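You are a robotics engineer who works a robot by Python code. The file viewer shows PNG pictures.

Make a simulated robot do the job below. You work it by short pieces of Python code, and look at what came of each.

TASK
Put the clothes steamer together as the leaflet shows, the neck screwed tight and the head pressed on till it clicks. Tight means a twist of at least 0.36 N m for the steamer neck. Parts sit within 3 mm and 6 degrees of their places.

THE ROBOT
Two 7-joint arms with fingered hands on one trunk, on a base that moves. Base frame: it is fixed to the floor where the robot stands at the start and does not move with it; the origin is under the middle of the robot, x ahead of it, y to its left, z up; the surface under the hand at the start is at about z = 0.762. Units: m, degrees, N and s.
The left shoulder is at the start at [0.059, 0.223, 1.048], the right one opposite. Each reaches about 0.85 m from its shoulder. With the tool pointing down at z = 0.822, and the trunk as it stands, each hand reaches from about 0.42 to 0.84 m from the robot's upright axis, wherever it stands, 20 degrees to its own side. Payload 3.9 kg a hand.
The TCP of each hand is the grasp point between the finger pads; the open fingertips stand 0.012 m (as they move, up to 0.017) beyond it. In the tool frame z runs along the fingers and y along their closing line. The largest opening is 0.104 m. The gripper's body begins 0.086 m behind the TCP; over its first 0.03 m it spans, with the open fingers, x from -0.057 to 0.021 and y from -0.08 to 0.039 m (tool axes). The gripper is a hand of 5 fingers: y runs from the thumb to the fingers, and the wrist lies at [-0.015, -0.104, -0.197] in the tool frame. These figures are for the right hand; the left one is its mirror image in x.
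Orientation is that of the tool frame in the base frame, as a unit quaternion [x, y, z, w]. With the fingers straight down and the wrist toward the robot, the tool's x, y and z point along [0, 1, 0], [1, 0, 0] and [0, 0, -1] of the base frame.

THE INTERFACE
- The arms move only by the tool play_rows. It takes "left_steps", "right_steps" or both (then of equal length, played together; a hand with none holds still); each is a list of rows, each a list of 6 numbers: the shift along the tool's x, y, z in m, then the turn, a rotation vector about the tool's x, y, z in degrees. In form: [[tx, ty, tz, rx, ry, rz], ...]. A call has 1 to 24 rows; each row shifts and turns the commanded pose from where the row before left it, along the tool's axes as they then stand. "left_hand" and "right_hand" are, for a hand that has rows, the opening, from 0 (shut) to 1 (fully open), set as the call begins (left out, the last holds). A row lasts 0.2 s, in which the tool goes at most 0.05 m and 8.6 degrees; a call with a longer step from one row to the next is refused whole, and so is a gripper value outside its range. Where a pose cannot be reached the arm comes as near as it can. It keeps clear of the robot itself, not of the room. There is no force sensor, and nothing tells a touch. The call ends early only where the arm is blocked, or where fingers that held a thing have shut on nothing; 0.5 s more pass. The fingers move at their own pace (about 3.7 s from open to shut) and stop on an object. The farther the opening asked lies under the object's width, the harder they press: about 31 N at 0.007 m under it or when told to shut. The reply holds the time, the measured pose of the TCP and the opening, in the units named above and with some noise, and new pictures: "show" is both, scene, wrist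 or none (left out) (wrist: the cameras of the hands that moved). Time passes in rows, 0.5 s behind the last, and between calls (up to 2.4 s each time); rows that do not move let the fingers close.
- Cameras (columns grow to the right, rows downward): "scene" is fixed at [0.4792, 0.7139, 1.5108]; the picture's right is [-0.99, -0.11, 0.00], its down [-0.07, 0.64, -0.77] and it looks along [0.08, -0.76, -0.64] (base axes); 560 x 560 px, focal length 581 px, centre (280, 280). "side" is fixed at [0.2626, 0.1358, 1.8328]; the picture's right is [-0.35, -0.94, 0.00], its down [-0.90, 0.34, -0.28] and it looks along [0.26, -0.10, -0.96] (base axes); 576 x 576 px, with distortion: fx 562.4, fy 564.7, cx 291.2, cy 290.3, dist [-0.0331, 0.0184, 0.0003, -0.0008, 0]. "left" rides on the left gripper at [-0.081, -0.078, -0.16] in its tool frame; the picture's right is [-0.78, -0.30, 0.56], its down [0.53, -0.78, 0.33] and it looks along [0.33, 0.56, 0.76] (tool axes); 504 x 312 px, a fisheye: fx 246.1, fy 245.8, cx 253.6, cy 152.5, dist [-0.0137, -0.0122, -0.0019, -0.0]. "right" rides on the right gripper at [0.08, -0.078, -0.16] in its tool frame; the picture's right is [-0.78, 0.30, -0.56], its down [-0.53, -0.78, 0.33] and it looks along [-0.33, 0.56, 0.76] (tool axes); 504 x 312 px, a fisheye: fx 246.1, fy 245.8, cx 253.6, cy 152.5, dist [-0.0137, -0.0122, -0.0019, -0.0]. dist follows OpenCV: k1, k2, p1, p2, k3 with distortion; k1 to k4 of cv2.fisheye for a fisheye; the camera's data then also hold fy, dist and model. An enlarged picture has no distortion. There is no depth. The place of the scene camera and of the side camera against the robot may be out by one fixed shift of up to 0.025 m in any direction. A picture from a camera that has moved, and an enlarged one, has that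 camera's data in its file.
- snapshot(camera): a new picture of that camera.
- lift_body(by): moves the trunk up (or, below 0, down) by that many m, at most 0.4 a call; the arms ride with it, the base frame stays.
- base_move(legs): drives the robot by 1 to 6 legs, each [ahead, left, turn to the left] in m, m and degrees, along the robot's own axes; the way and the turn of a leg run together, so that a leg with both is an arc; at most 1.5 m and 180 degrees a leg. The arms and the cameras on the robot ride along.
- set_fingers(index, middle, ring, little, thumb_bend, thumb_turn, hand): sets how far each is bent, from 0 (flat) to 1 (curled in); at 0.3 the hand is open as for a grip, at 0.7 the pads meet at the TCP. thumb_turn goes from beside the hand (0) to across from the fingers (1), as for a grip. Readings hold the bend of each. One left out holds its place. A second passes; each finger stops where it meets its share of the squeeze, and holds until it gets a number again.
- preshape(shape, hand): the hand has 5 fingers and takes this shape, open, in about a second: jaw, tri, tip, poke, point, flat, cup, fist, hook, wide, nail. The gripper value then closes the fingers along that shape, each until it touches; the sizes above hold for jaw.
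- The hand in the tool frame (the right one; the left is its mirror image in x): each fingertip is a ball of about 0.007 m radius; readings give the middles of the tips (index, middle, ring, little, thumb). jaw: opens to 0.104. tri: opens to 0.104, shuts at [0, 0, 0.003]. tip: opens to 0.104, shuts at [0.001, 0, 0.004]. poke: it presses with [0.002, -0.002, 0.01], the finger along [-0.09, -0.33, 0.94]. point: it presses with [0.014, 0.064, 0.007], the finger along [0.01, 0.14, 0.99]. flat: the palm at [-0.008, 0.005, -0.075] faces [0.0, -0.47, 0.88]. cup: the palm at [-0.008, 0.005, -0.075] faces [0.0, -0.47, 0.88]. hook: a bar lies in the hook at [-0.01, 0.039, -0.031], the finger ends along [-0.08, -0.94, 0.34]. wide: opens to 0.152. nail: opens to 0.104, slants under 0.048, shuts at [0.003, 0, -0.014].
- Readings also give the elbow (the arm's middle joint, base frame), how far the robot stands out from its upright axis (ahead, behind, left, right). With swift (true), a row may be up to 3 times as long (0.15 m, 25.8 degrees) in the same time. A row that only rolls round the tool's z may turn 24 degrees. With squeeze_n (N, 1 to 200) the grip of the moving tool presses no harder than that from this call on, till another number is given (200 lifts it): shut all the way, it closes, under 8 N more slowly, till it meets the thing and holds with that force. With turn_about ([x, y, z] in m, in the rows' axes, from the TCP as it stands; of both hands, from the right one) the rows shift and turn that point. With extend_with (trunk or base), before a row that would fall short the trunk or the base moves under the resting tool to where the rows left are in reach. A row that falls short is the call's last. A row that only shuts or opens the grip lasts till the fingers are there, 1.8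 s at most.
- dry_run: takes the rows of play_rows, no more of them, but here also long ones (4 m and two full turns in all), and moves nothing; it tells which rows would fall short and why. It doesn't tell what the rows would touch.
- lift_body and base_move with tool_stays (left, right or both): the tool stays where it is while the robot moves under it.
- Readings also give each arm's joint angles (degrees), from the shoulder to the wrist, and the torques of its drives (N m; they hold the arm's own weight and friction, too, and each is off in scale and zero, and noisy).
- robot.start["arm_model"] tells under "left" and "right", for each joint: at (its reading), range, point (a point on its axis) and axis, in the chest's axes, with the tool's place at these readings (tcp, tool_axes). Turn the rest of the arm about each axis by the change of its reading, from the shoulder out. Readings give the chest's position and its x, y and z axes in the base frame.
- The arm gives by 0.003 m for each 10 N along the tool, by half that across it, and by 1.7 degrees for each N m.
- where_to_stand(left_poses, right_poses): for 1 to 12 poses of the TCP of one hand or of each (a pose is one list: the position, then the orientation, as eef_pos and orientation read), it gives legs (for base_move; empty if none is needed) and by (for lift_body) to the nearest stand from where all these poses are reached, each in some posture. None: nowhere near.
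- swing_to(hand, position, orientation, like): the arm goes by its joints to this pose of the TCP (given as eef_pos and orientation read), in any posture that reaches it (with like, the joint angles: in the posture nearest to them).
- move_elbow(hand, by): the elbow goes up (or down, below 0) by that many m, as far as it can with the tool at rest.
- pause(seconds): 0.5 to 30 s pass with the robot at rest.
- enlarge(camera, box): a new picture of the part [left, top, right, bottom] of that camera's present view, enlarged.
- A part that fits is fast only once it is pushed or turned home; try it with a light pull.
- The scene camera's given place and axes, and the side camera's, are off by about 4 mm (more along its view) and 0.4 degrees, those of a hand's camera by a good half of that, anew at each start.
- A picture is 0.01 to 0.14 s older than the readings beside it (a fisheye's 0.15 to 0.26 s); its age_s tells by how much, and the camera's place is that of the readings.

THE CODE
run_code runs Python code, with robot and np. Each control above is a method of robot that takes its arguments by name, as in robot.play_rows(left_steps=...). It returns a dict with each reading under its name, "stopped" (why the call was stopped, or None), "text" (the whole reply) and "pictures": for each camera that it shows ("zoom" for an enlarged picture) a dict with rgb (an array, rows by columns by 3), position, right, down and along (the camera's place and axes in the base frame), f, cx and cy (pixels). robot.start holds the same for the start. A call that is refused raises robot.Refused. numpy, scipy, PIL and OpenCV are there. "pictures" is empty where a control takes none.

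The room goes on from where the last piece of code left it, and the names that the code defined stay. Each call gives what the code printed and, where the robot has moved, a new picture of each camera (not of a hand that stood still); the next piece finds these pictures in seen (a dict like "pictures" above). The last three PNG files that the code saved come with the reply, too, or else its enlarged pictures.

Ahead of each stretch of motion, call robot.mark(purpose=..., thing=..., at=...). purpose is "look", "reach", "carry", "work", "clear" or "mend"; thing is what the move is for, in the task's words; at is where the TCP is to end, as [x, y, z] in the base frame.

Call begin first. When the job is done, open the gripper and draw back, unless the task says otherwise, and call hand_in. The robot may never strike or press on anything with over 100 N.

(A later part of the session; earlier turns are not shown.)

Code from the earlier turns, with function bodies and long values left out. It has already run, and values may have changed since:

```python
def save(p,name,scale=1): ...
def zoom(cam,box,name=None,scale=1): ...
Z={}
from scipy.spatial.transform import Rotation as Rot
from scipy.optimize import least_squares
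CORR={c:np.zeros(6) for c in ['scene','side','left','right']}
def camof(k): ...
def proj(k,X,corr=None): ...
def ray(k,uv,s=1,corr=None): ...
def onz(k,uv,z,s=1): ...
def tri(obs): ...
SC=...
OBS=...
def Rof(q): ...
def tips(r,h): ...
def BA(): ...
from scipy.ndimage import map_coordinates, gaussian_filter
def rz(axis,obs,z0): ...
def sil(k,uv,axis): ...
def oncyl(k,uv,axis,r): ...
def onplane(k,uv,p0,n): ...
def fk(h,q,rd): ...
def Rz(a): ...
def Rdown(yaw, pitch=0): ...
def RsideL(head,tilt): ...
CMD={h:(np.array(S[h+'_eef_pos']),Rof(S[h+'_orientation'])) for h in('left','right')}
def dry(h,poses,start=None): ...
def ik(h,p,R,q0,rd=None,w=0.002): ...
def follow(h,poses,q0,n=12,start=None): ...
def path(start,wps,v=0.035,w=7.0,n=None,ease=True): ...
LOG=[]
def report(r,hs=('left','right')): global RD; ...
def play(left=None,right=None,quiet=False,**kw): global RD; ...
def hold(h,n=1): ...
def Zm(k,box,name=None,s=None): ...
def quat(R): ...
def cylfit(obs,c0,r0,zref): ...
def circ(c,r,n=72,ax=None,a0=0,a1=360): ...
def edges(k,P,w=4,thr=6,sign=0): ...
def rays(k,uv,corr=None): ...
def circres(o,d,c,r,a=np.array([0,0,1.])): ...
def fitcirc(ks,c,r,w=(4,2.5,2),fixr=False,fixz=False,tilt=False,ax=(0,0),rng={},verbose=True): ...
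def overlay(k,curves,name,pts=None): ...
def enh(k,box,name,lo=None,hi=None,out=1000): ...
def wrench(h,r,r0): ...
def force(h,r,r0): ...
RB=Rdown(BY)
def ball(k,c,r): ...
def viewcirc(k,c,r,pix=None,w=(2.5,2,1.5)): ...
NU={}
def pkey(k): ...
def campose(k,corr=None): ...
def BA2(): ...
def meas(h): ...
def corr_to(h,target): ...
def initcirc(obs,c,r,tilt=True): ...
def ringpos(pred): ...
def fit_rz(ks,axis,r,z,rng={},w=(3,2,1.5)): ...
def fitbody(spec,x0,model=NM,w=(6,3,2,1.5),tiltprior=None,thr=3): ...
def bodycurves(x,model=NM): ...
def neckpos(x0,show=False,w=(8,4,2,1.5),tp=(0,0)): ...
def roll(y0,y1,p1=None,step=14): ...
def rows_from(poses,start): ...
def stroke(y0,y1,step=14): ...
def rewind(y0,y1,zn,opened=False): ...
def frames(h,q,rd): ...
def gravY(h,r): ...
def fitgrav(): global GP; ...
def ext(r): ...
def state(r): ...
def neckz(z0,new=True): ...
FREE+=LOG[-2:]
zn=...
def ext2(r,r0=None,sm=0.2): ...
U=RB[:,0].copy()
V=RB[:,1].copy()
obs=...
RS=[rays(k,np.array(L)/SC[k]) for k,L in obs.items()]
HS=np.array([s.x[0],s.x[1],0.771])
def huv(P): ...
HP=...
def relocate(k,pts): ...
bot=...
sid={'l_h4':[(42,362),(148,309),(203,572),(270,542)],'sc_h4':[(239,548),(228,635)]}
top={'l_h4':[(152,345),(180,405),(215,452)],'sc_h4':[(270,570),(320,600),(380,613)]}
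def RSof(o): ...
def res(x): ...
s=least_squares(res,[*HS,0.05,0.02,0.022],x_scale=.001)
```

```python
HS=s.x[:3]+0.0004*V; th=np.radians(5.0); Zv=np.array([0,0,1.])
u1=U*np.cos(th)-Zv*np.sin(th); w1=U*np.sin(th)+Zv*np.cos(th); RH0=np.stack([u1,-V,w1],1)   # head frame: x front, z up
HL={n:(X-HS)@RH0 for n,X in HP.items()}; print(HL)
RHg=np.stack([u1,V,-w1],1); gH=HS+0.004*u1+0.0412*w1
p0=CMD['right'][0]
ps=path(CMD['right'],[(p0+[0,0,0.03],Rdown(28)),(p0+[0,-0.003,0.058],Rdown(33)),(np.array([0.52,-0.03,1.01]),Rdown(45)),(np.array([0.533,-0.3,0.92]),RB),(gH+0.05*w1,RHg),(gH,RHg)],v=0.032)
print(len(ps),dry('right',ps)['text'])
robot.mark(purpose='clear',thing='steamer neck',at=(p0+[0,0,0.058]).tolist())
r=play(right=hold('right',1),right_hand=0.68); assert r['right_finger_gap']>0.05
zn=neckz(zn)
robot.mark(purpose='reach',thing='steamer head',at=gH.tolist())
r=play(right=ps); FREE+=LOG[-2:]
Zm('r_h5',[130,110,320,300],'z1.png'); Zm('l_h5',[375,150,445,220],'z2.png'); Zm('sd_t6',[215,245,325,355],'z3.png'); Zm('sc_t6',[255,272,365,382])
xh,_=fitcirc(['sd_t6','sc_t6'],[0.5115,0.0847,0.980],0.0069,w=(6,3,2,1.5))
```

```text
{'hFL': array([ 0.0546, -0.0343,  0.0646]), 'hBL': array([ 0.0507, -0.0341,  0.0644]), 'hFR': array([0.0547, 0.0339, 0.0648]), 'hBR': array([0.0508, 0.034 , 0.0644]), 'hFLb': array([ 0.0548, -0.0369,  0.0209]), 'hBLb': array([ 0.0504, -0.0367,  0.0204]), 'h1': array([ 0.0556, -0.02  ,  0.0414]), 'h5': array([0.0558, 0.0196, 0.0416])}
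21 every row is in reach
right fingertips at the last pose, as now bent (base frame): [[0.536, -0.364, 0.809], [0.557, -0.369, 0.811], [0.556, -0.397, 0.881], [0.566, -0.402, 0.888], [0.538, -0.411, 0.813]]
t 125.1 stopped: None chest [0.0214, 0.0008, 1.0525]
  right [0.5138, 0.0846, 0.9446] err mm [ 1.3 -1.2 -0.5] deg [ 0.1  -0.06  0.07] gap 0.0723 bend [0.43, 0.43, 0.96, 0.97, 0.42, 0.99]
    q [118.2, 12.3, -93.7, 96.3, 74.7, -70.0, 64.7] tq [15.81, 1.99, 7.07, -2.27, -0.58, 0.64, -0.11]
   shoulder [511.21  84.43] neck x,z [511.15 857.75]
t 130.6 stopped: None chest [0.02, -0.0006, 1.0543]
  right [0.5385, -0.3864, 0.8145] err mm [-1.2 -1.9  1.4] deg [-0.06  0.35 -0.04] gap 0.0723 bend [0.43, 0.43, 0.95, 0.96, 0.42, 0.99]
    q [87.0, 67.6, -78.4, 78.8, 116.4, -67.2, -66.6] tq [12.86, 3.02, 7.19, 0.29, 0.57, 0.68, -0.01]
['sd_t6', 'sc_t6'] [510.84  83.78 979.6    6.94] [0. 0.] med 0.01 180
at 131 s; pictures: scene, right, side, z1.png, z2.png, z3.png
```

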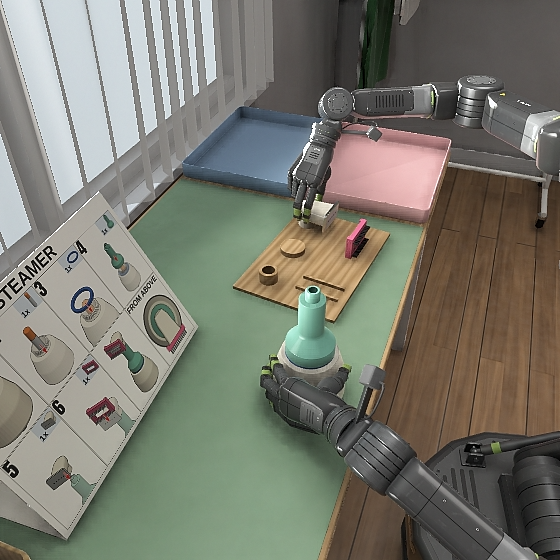

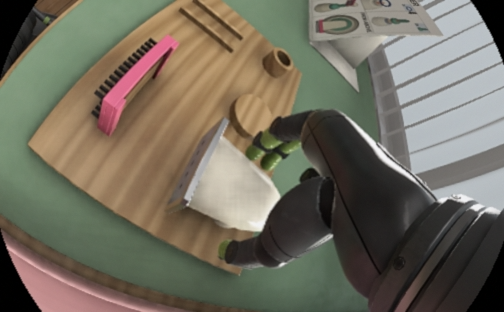

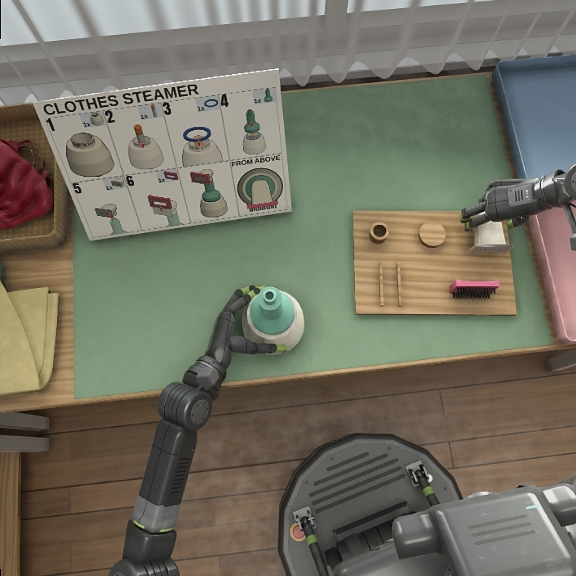

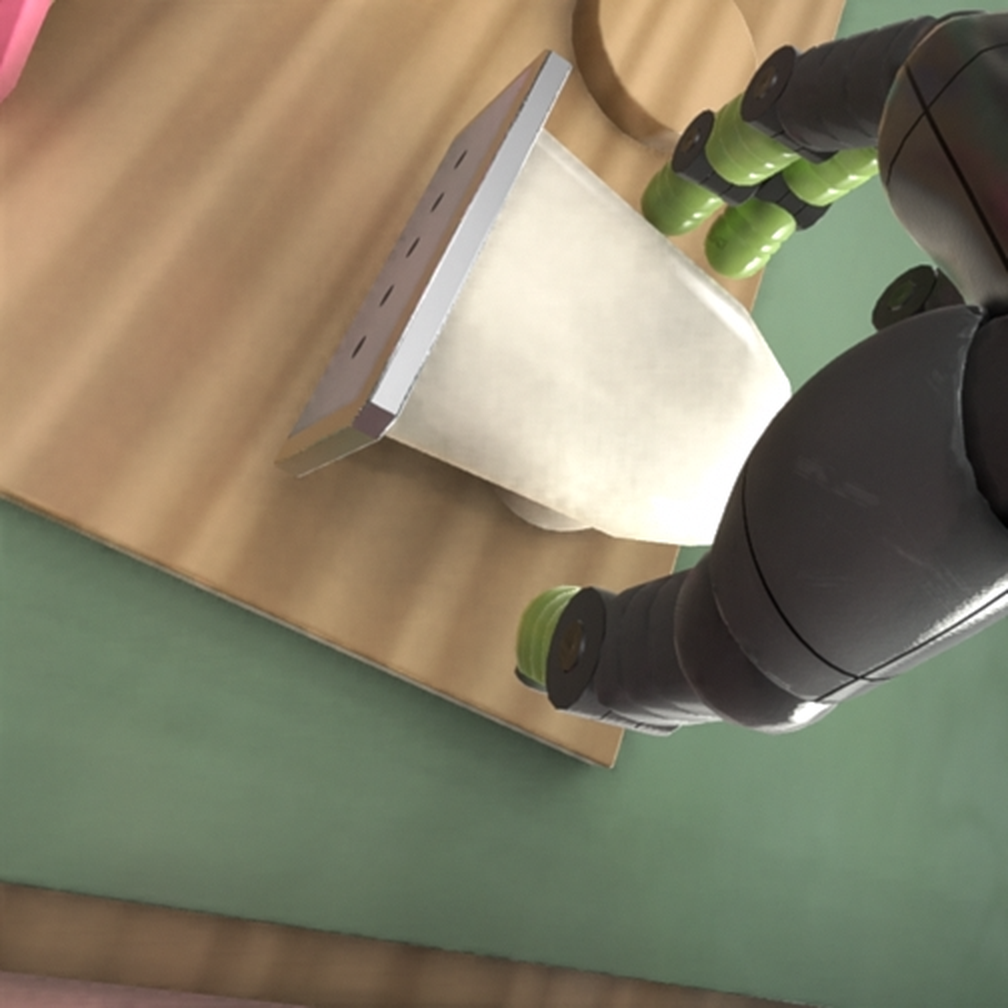

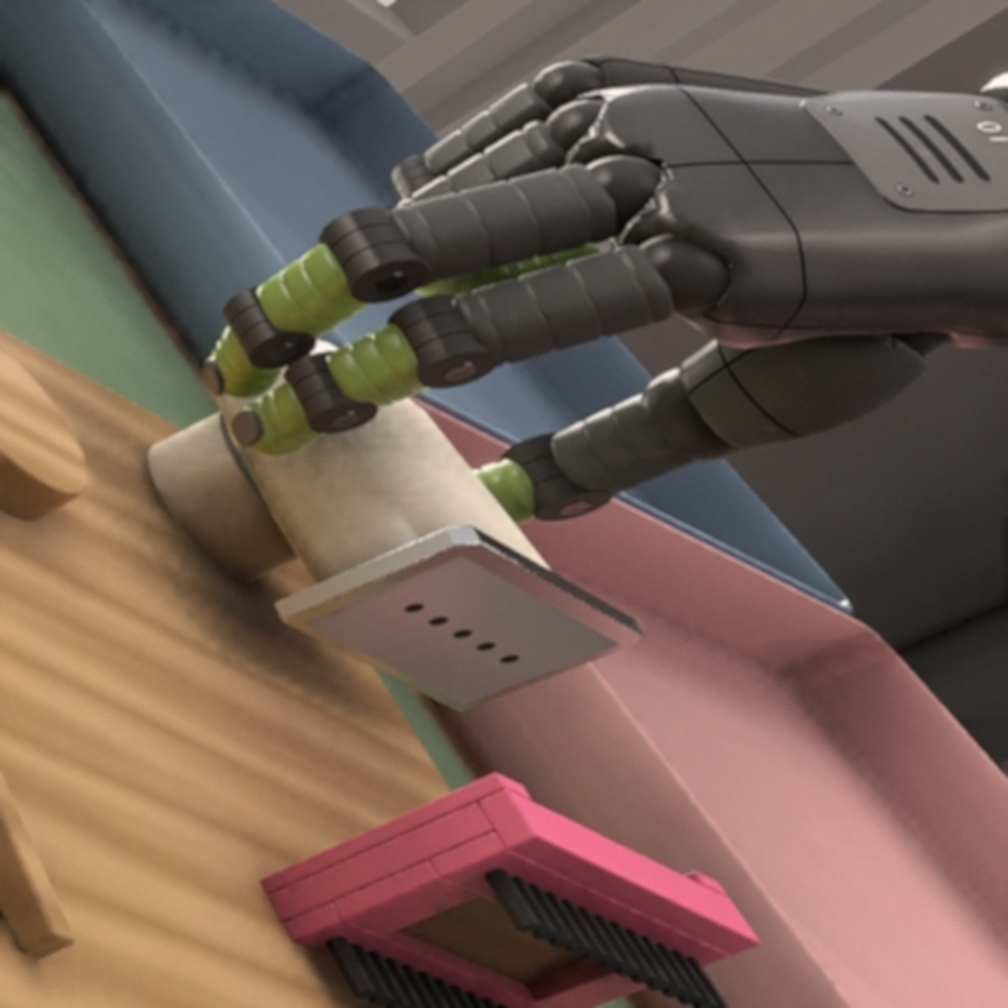

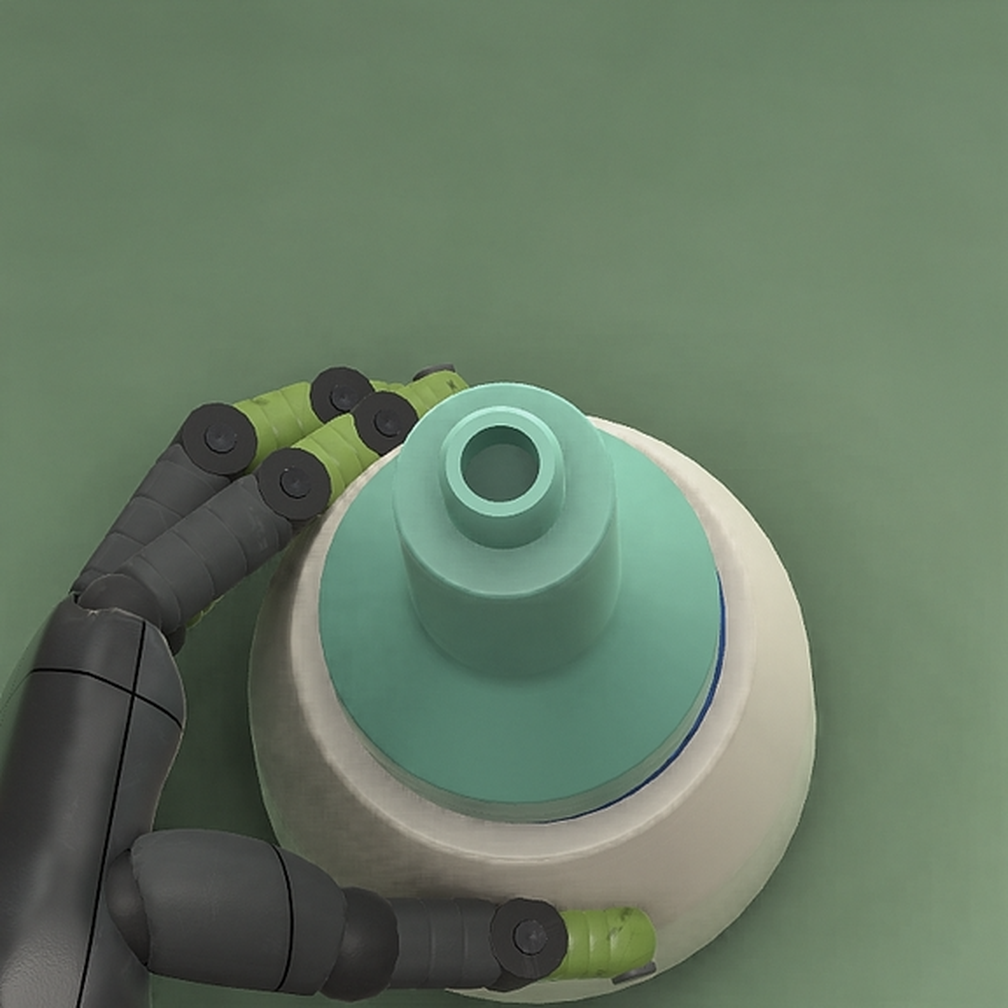

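```python
SP=xh[:3].copy()
HM={'FL':(0.0547,-0.0341,0.0646),'BL':(0.0507,-0.0341,0.0646),'FR':(0.0547,0.0341,0.0646),'BR':(0.0507,0.0341,0.0646),'FLb':(0.0547,-0.0368,0.0207),'BLb':(0.0507,-0.0368,0.0207),'FRb':(0.0547,0.0368,0.0207),'BRb':(0.0507,0.0368,0.0207)}
for i in range(5): HM['h%d'%(i+1)]=(0.0557,-0.0198+0.0099*i,0.0415)
def pnp(model,obs,p0,R0_):
    def res(x):
        R=Rot.from_rotvec(x[3:]).as_matrix()@R0_; out=[]
        for k,L in obs.items():
            for n,uv in L.items():
                o,d=ray(k,uv,SC[k]); v=x[:3]+R@np.array(model[n])-o; out.append((v-d*(v@d))*1000)
        return np.concatenate(out)
    s=least_squares(res,[*p0,0,0,0],x_scale=[.001]*3+[.02]*3,loss='soft_l1',f_scale=.3)
    print('pnp resid',np.linalg.norm(s.fun.reshape(-1,3),axis=1).round(2)); return s.x[:3],Rot.from_rotvec(s.x[3:]).as_matrix()@R0_
def intool(p,R):
    a,B=meas('right'); print('in tool',((p-a)@B*1000).round(1),np.degrees(Rot.from_matrix(B.T@R@np.diag([1,-1,-1])).as_rotvec()).round(2))
p,R=pnp(HM,{'r_h5':{'FL':(552,49),'BL':(572,66),'FR':(370,400),'BR':(396,415),'FRb':(275,463),'BRb':(298,477),'h1':(460.5,159),'h2':(437.5,201),'h3':(413,247),'h4':(386,295),'h5':(358,347)}},HS,RH0)
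intool(p,R); intool(HS,RH0)
```

```text
pnp resid [0.3  0.35 0.11 0.06 0.34 0.24 0.03 0.12 0.08 0.06 0.16]
in tool [-5.3  3.5 42.1] [-0.18 -0.53  0.3 ]
in tool [-4.5  2.4 42.6] [-0.18 -0.3  -0.02]
at 131 s; pictures: none, as the robot has not moved
```

```python
print([oncyl('sd_tank',uv,np.array([0.51246,0.08548]),0.059) for uv in((432,830),(598,823))])
g=gH+RHg@np.array([-0.001,0.003,0.0008])
robot.mark(purpose='reach',thing='steamer head',at=g.tolist())
r=play(right=[(g,RHg)],right_hand=0.6,quiet=True)
r=play(right=hold('right',1),right_hand=0,squeeze_n=30); print(r['right_fingertips'])
Zm('r_h6',[130,110,320,300],'z1.png')
if 0.03<r['right_finger_gap']<0.055:
    YH=72; upH=np.array([SP[0],SP[1],SP[2]+0.008+0.0415])+0.004*Rdown(YH)[:,0]
    robot.mark(purpose='carry',thing='steamer head',at=(upH-[0,0,0.026]).tolist())
    ps=[(g+d*w1,RHg) for d in(0.004,0.012)]+path((g+0.012*w1,RHg),[(g+0.035*w1,RHg),(np.array([0.53,-0.3,0.94]),RB),(np.array([0.513,-0.02,1.045]),Rdown(YH)),(upH+[0,-0.006,0.015],Rdown(YH)),(upH,Rdown(YH))],v=0.03)
    r=play(right=ps); print(r['right_fingertips'])
    Zm('r_h7',[130,110,320,300],'z1.png'); Zm('sc_h7',[275,220,375,320],'z2.png'); Zm('sd_h7',[220,250,320,350],'z3.png'); Zm('l_h7',[340,0,480,110])
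```

```text
[(array([0.4628, 0.1174, 0.7938]), np.float64(147.24824185863304)), (array([0.4536, 0.0889, 0.7932]), np.float64(176.63323450162278))]
t 132.8 stopped: None chest [0.02, -0.0008, 1.0543]
  right [0.539, -0.3835, 0.8135] err mm [-2.7 -1.5  1.1] deg [-0.05  0.34 -0.15] gap 0.0387 bend [0.54, 0.56, 0.98, 0.99, 0.55, 1.0]
    q [87.0, 67.2, -78.4, 78.5, 116.2, -67.0, -66.4] tq [14.27, 3.65, 7.12, 1.15, 0.86, 0.68, 0.01]
[[0.0086, 0.0277, 0.0038], [-0.0088, 0.0266, 0.0036], [-0.025, -0.0067, -0.0594], [-0.036, -0.0079, -0.0662], [-0.0004, -0.0296, 0.0027]]
t 138.8 stopped: None chest [0.0211, 0.0005, 1.0544]
  right [0.5067, 0.0842, 1.0314] err mm [-0.3 -0.8  2.3] deg [-0.11  0.02  0.05] gap 0.0367 bend [0.54, 0.56, 1.0, 1.0, 0.55, 1.0]
    q [116.5, 14.4, -80.9, 80.3, 106.1, -68.5, -3.1] tq [17.82, 2.4, 7.72, -1.3, 0.18, 1.15, -0.09]
[[0.008, 0.0288, 0.0044], [-0.0088, 0.0266, 0.0036], [-0.0252, -0.0035, -0.0662], [-0.0367, -0.0046, -0.0694], [-0.0004, -0.0296, 0.0027]]
at 139 s; pictures: scene, right, side, z1.png, z2.png, z3.png
```

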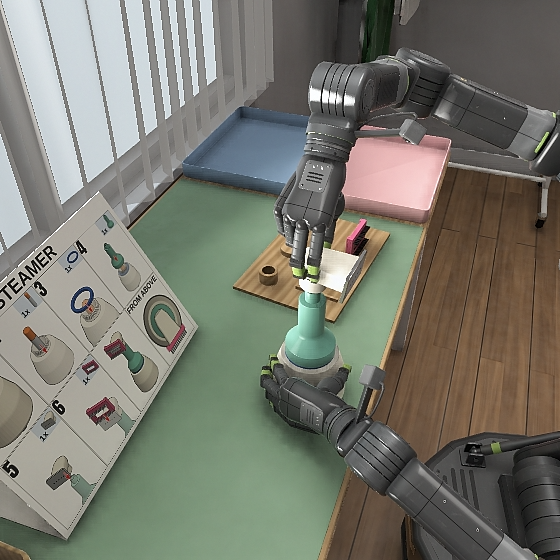

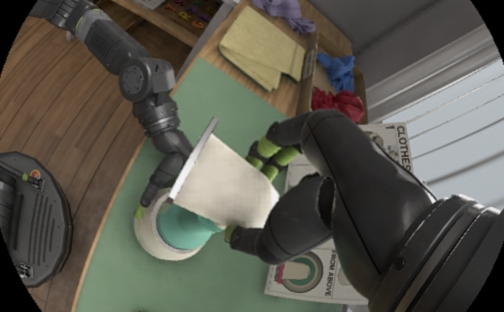

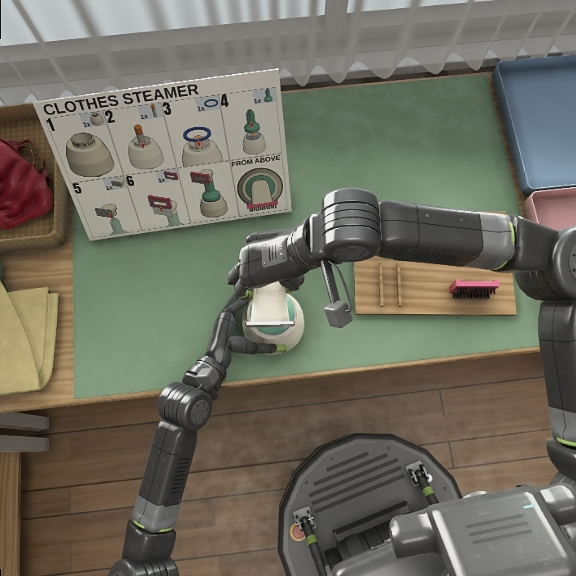

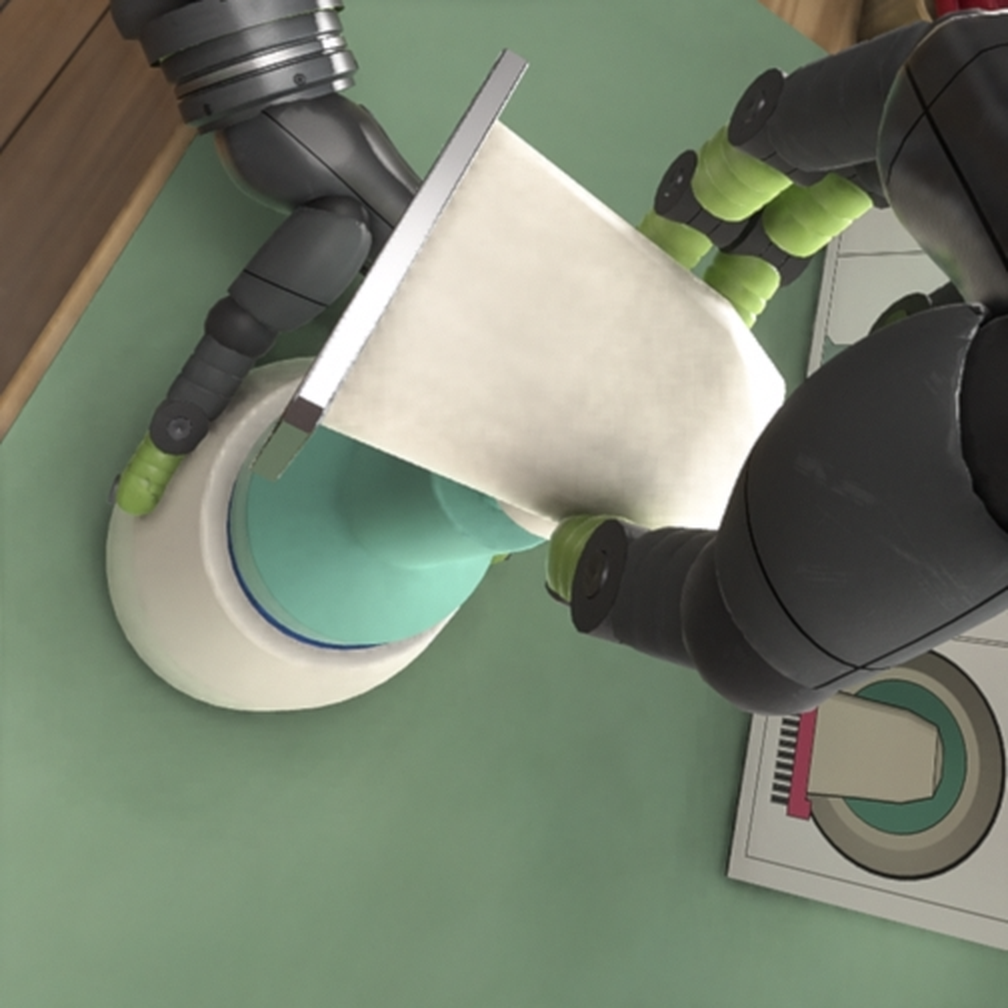

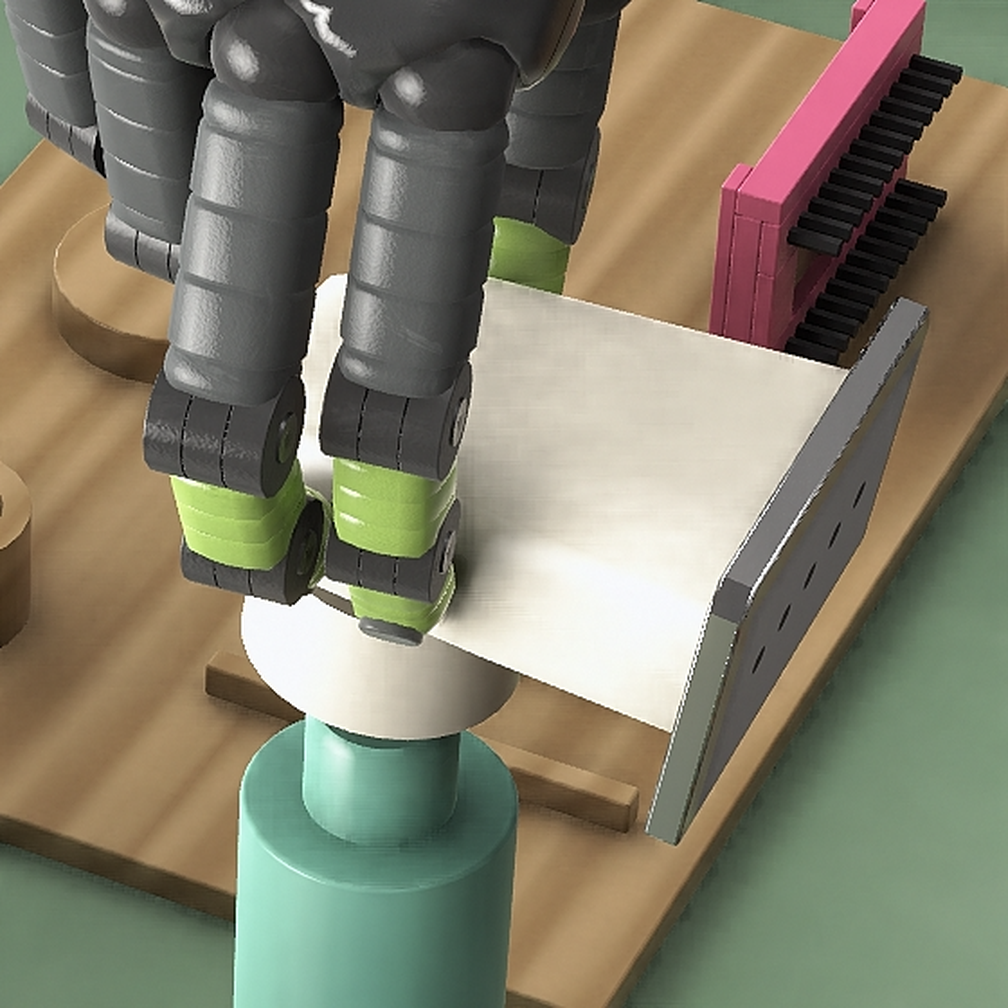

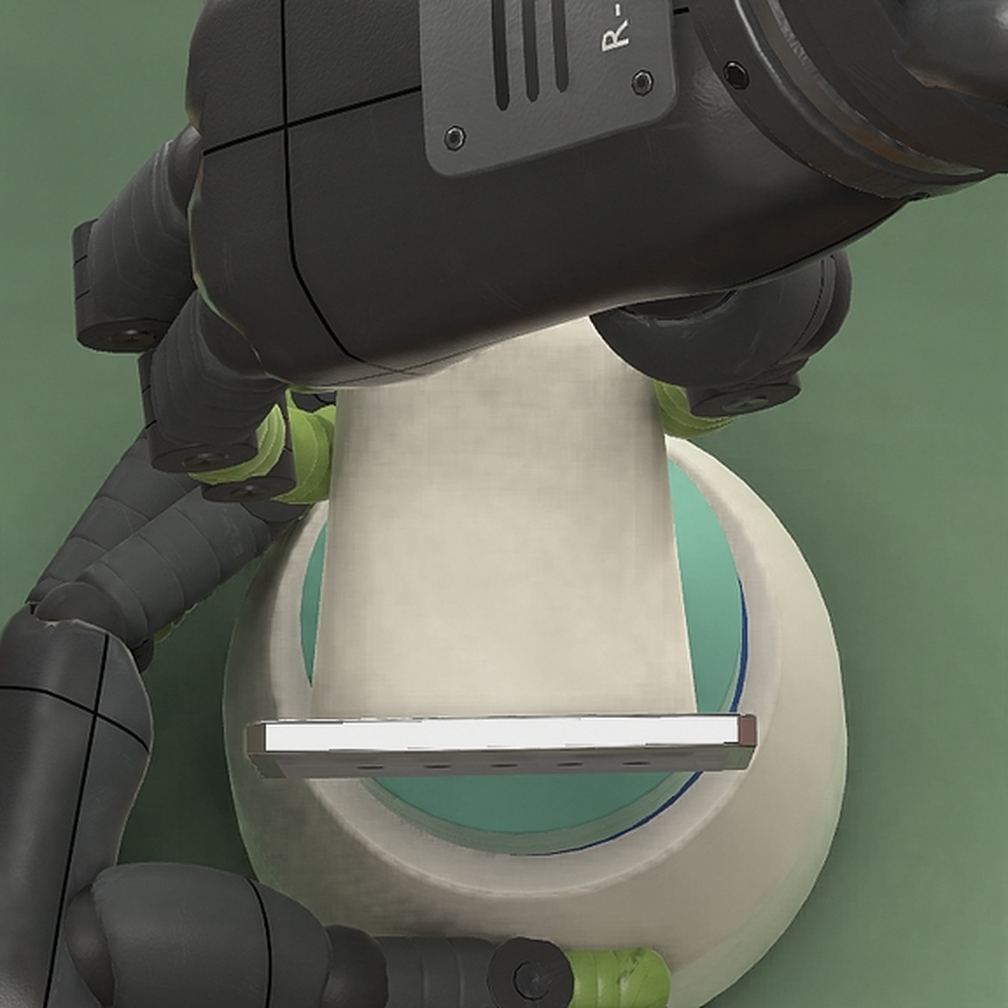

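```python
def Rhead(yaw): return Rdown(yaw)@np.diag([1,-1,-1])
o7={'sc_h7':{'FL':(746,588),'BL':(721,578),'FR':(925,304),'BR':(901,296),'FLb':(677,843),'BLb':(647,832),'h1':(758,660),'h2':(784,617),'h3':(810,575),'h4':(835,534),'h5':(860,494)},
 'sd_h7':{'FL':(266,753),'BL':(265,722),'FR':(739,746),'BR':(738,714),'FLb':(262,778),'FRb':(748,769),'h1':(371,767),'h2':(438,766),'h3':(505,765),'h4':(571,764),'h5':(637,763)}}
ph,Rh=pnp(HM,o7,SP+[0,0,0.01],Rhead(YH)); print((ph-SP)*1000,np.degrees(Rot.from_matrix(Rhead(YH).T@Rh).as_rotvec())); intool(ph,Rh)
p,R=pnp(HM,{'r_h7':{'FL':(506,47),'BL':(529,64),'FR':(296,393),'BR':(326,408),'FRb':(251,465),'BRb':(275,479)}},ph,Rh); intool(p,R)
def headcurves(p,R):
    c=[p+circ([0,0,z],0.0199,73,None,0,359.9)@R.T for z in(0,0.0203)]
    for s_ in('F','B'): c.append(p+np.array([HM[s_+n] for n in('L','R','Rb','Lb','L')])@R.T)
    return c
overlay('sc_h7',headcurves(ph,Rh),'z1.png'); save(Z['l_h7'],'z2.png',2); save(Z['r_h6'],'z3.png',2)
```

```text
pnp resid [0.54 0.22 0.27 0.33 0.44 0.2  0.16 0.15 0.1  0.11 0.06 0.59 0.11 0.69 0.16 0.58 0.24 0.16 0.16 0.17 0.13 0.15]
[ 0.6832 -1.4103 10.1182] [-0.8961  7.5808 -1.6282]
in tool [-5.1 -0.2 41.7] [-1.01 -7.56  1.69]
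pnp resid [0.46 0.46 0.25 0.26 0.36 0.35]
in tool [-8.   1.6 42.5] [-1.73 -7.95  1.82]
at 139 s; pictures: z1.png, z2.png, z3.png
```

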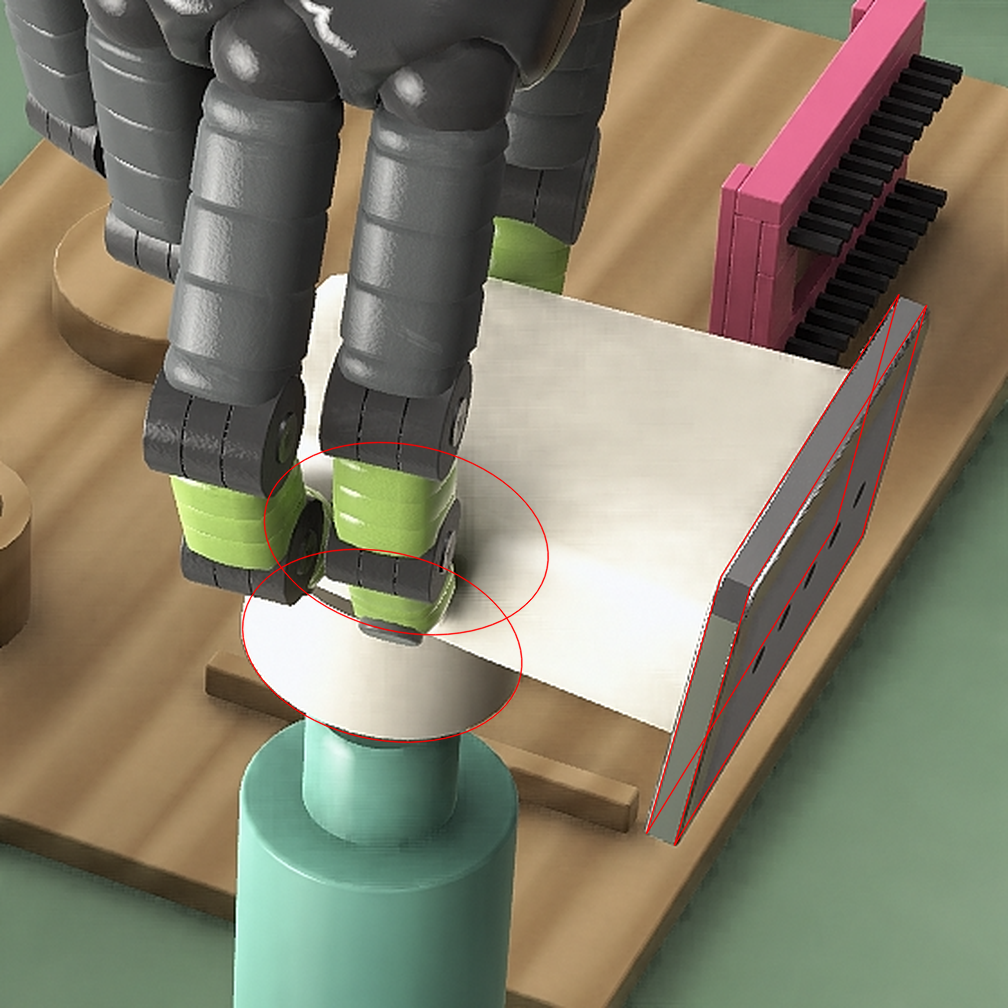

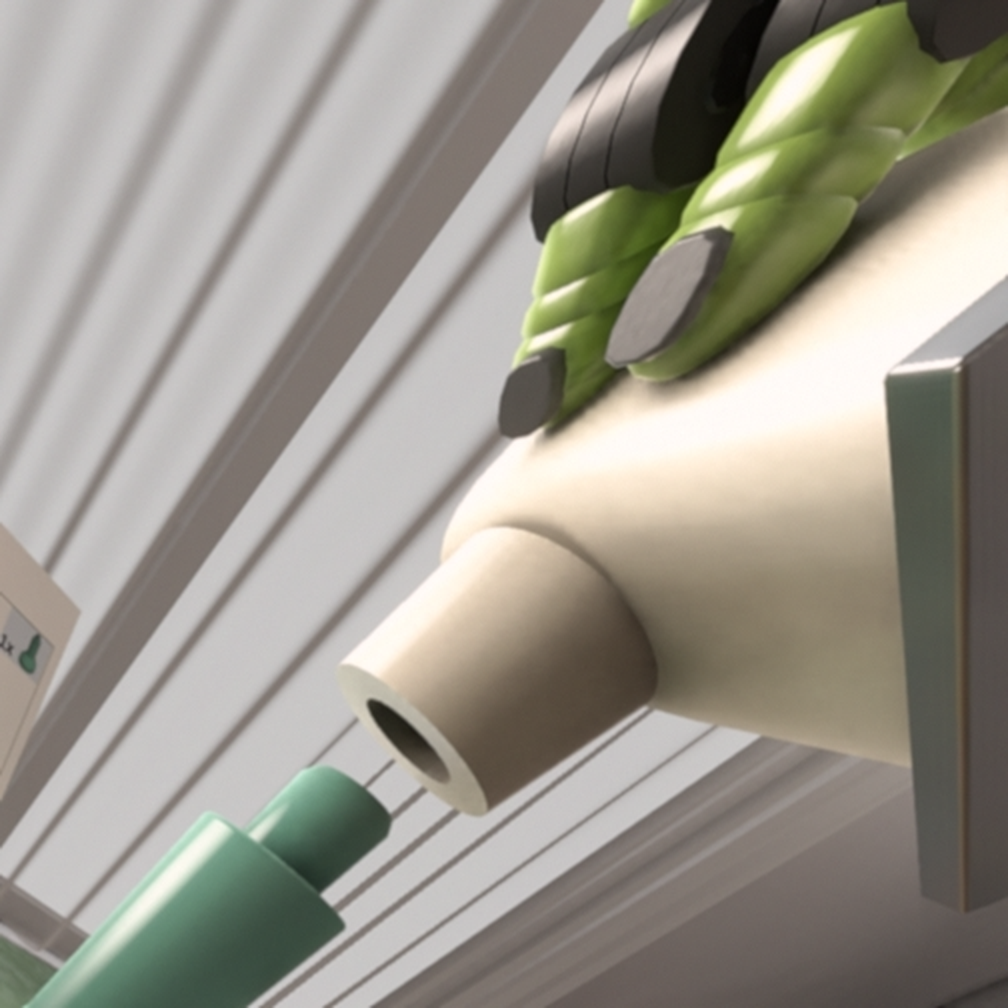

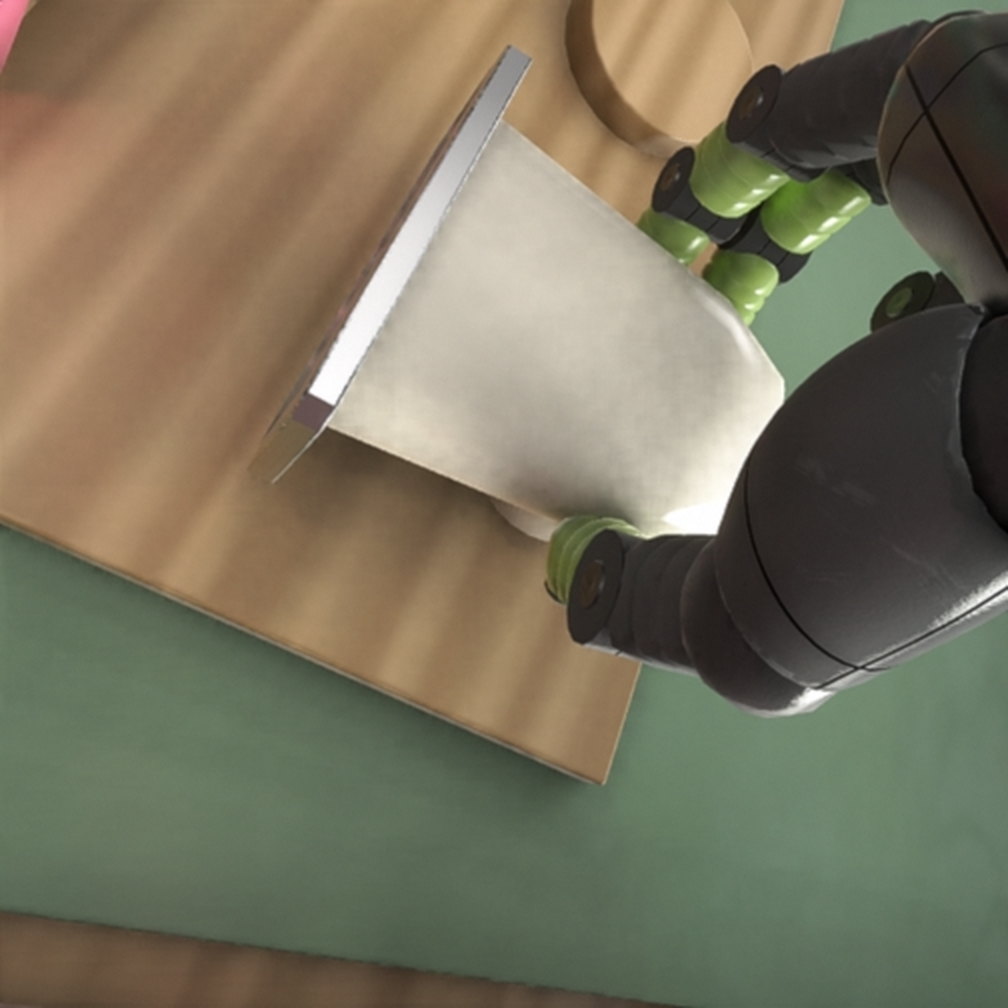

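```python
def edgepts(k,P,w,thr=5):
    if '_g' not in Z[k]: Z[k]['_g']=gaussian_filter(Z[k]['rgb'].astype(float),(0.7,0.7,0))
    im=Z[k]['_g']; H,W=im.shape[:2]
    uv=proj(k,P); t=np.gradient(uv,axis=0); t/=np.linalg.norm(t,axis=1)[:,None]; nn=np.stack([t[:,1],-t[:,0]],1); s=np.arange(-w-1,w+1.01,0.25); out=[]
    for j,(u,n_,t_) in enumerate(zip(uv,nn,t)):
        if not(w+3<u[0]<W-w-3 and w+3<u[1]<H-w-3): continue
        pr=0
        for off in(-1,0,1):
            q=u+s[:,None]*n_+off*t_-0.5; pr=pr+np.stack([map_coordinates(im[...,c],[q[:,1],q[:,0]],order=1) for c in range(3)],1)/3
        g=np.linalg.norm(pr[6:]-pr[:-6],axis=1)/1.5; ss=s[3:-3]; i=np.argmax(g)
        if g[i]<thr or i<2 or i>len(g)-3: continue
        lo,hi=max(i-4,0),min(i+5,len(g)); ww=np.clip(g[lo:hi]-0.6*g[i],0,None); out.append([j,*(u+n_*(ww@ss[lo:hi])/ww.sum()),*n_])
    return np.array(out).reshape(-1,5)
def seg(a,b,n=20,m=0.08): return np.array(a)+np.linspace(m,1-m,n)[:,None]*(np.array(b)-np.array(a))
def track(spec,p,R,ws=(7,4,2.5,1.5),rp=0.3):
    Rp=R.copy()
    for w in ws:
        D=[]
        for k,C in spec:
            e=edgepts(k,p+C@R.T,w)
            if len(e): D.append((k,C[e[:,0].astype(int)],e[:,1:3],e[:,3:]))
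        def res(x):
            R2=Rot.from_rotvec(x[3:]).as_matrix()@R
            return np.concatenate([((proj(k,x[:3]+C@R2.T)-u)*n).sum(1) for k,C,u,n in D]+[np.degrees(Rot.from_matrix(R2@Rp.T).as_rotvec())*rp])
        s=least_squares(res,[*p,0,0,0],loss='cauchy',f_scale=max(w/4,.6),x_scale=[.001]*3+[.02]*3); p=s.x[:3]; R=Rot.from_rotvec(s.x[3:]).as_matrix()@R
    print('track med px',np.median(abs(s.fun)).round(2),len(s.fun),'of',sum(len(C) for k,C in spec)); return p,R
def headspec(sc,sd,socket=True):
    sp=[(sc,seg(HM['BL'],HM['BR'],25)),(sc,seg(HM['BLb'],(0.0507,-0.0368,0.061),25)),(sc,seg(HM['BLb'],HM['FLb'],5,.25)),(sc,seg(HM['FLb'],HM['FRb'],15)),(sc,seg(HM['FRb'],(0.0547,0.0368,0.061),15)),
        (sd,seg(HM['FL'],HM['FR'],25)),(sd,seg(HM['FLb'],HM['FRb'],25)),(sd,seg(HM['FL'],HM['BL'],10,.25)),(sd,seg(HM['FR'],HM['BR'],10,.25))]
    if socket: sp.append((sc,circ([0,0,0],0.0199,50,None,-155,10)))
    return sp
ph,Rh=track(headspec('sc_h7','sd_h7'),ph,Rh,ws=(3,2,1.5)); print((ph-SP)*1000,np.degrees(Rot.from_matrix(Rhead(YH).T@Rh).as_rotvec()))
YH=71
def handfor(p,R,p2,R2):
    dR=R2@R.T; m=meas('right')[0]; return (CMD['right'][0]+(p2+dR@(m-p))-m, dR@CMD['right'][1])
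tgt=SP+[0,0,0.003]
r=play(right=path(CMD['right'],[handfor(ph,Rh,tgt,Rhead(YH))],n=4))
def seehead(p,R,socket=True,names=('z1.png','z2.png','z3.png')):
    Zm('sc_h8',[275,225,375,325]); Zm('sd_h8',[220,250,320,350]); Zm('l_h8',[350,0,470,90],names[2])
    p,R=track(headspec('sc_h8','sd_h8',socket),p,R); print('head',((p-SP)*1000).round(2),np.degrees(Rot.from_matrix(Rhead(YH).T@R).as_rotvec()).round(2))
    for k,nm in zip(('sc_h8','sd_h8'),names): overlay(k,[p+C@R.T for kk,C in headspec('sc_h8','sd_h8') if kk==k],nm)
    return p,R
ph,Rh=seehead(tgt,Rhead(YH))
```

```text
track med px 0.2 162 of 205
[ 0.8704 -1.0692 10.7064] [-1.597   8.2457 -1.8977]
t 140.1 stopped: None chest [0.0211, 0.0005, 1.0544]
  right [0.5129, 0.0838, 1.0223] err mm [ 0.7 -1.5  0.6] deg [ 0.07 -0.15 -0.09] gap 0.0367 bend [0.54, 0.56, 1.0, 1.0, 0.55, 1.0]
    q [113.4, 12.2, -79.0, 72.4, 111.8, -72.9, -7.2] tq [17.64, 1.75, 6.82, -0.58, 0.21, 1.15, 0.07]
track med px 0.2 168 of 205
head [-0.21 -0.5   3.53] [-0.16  0.26 -0.28]
at 140 s; pictures: scene, right, side, z3.png, z1.png, z2.png
```

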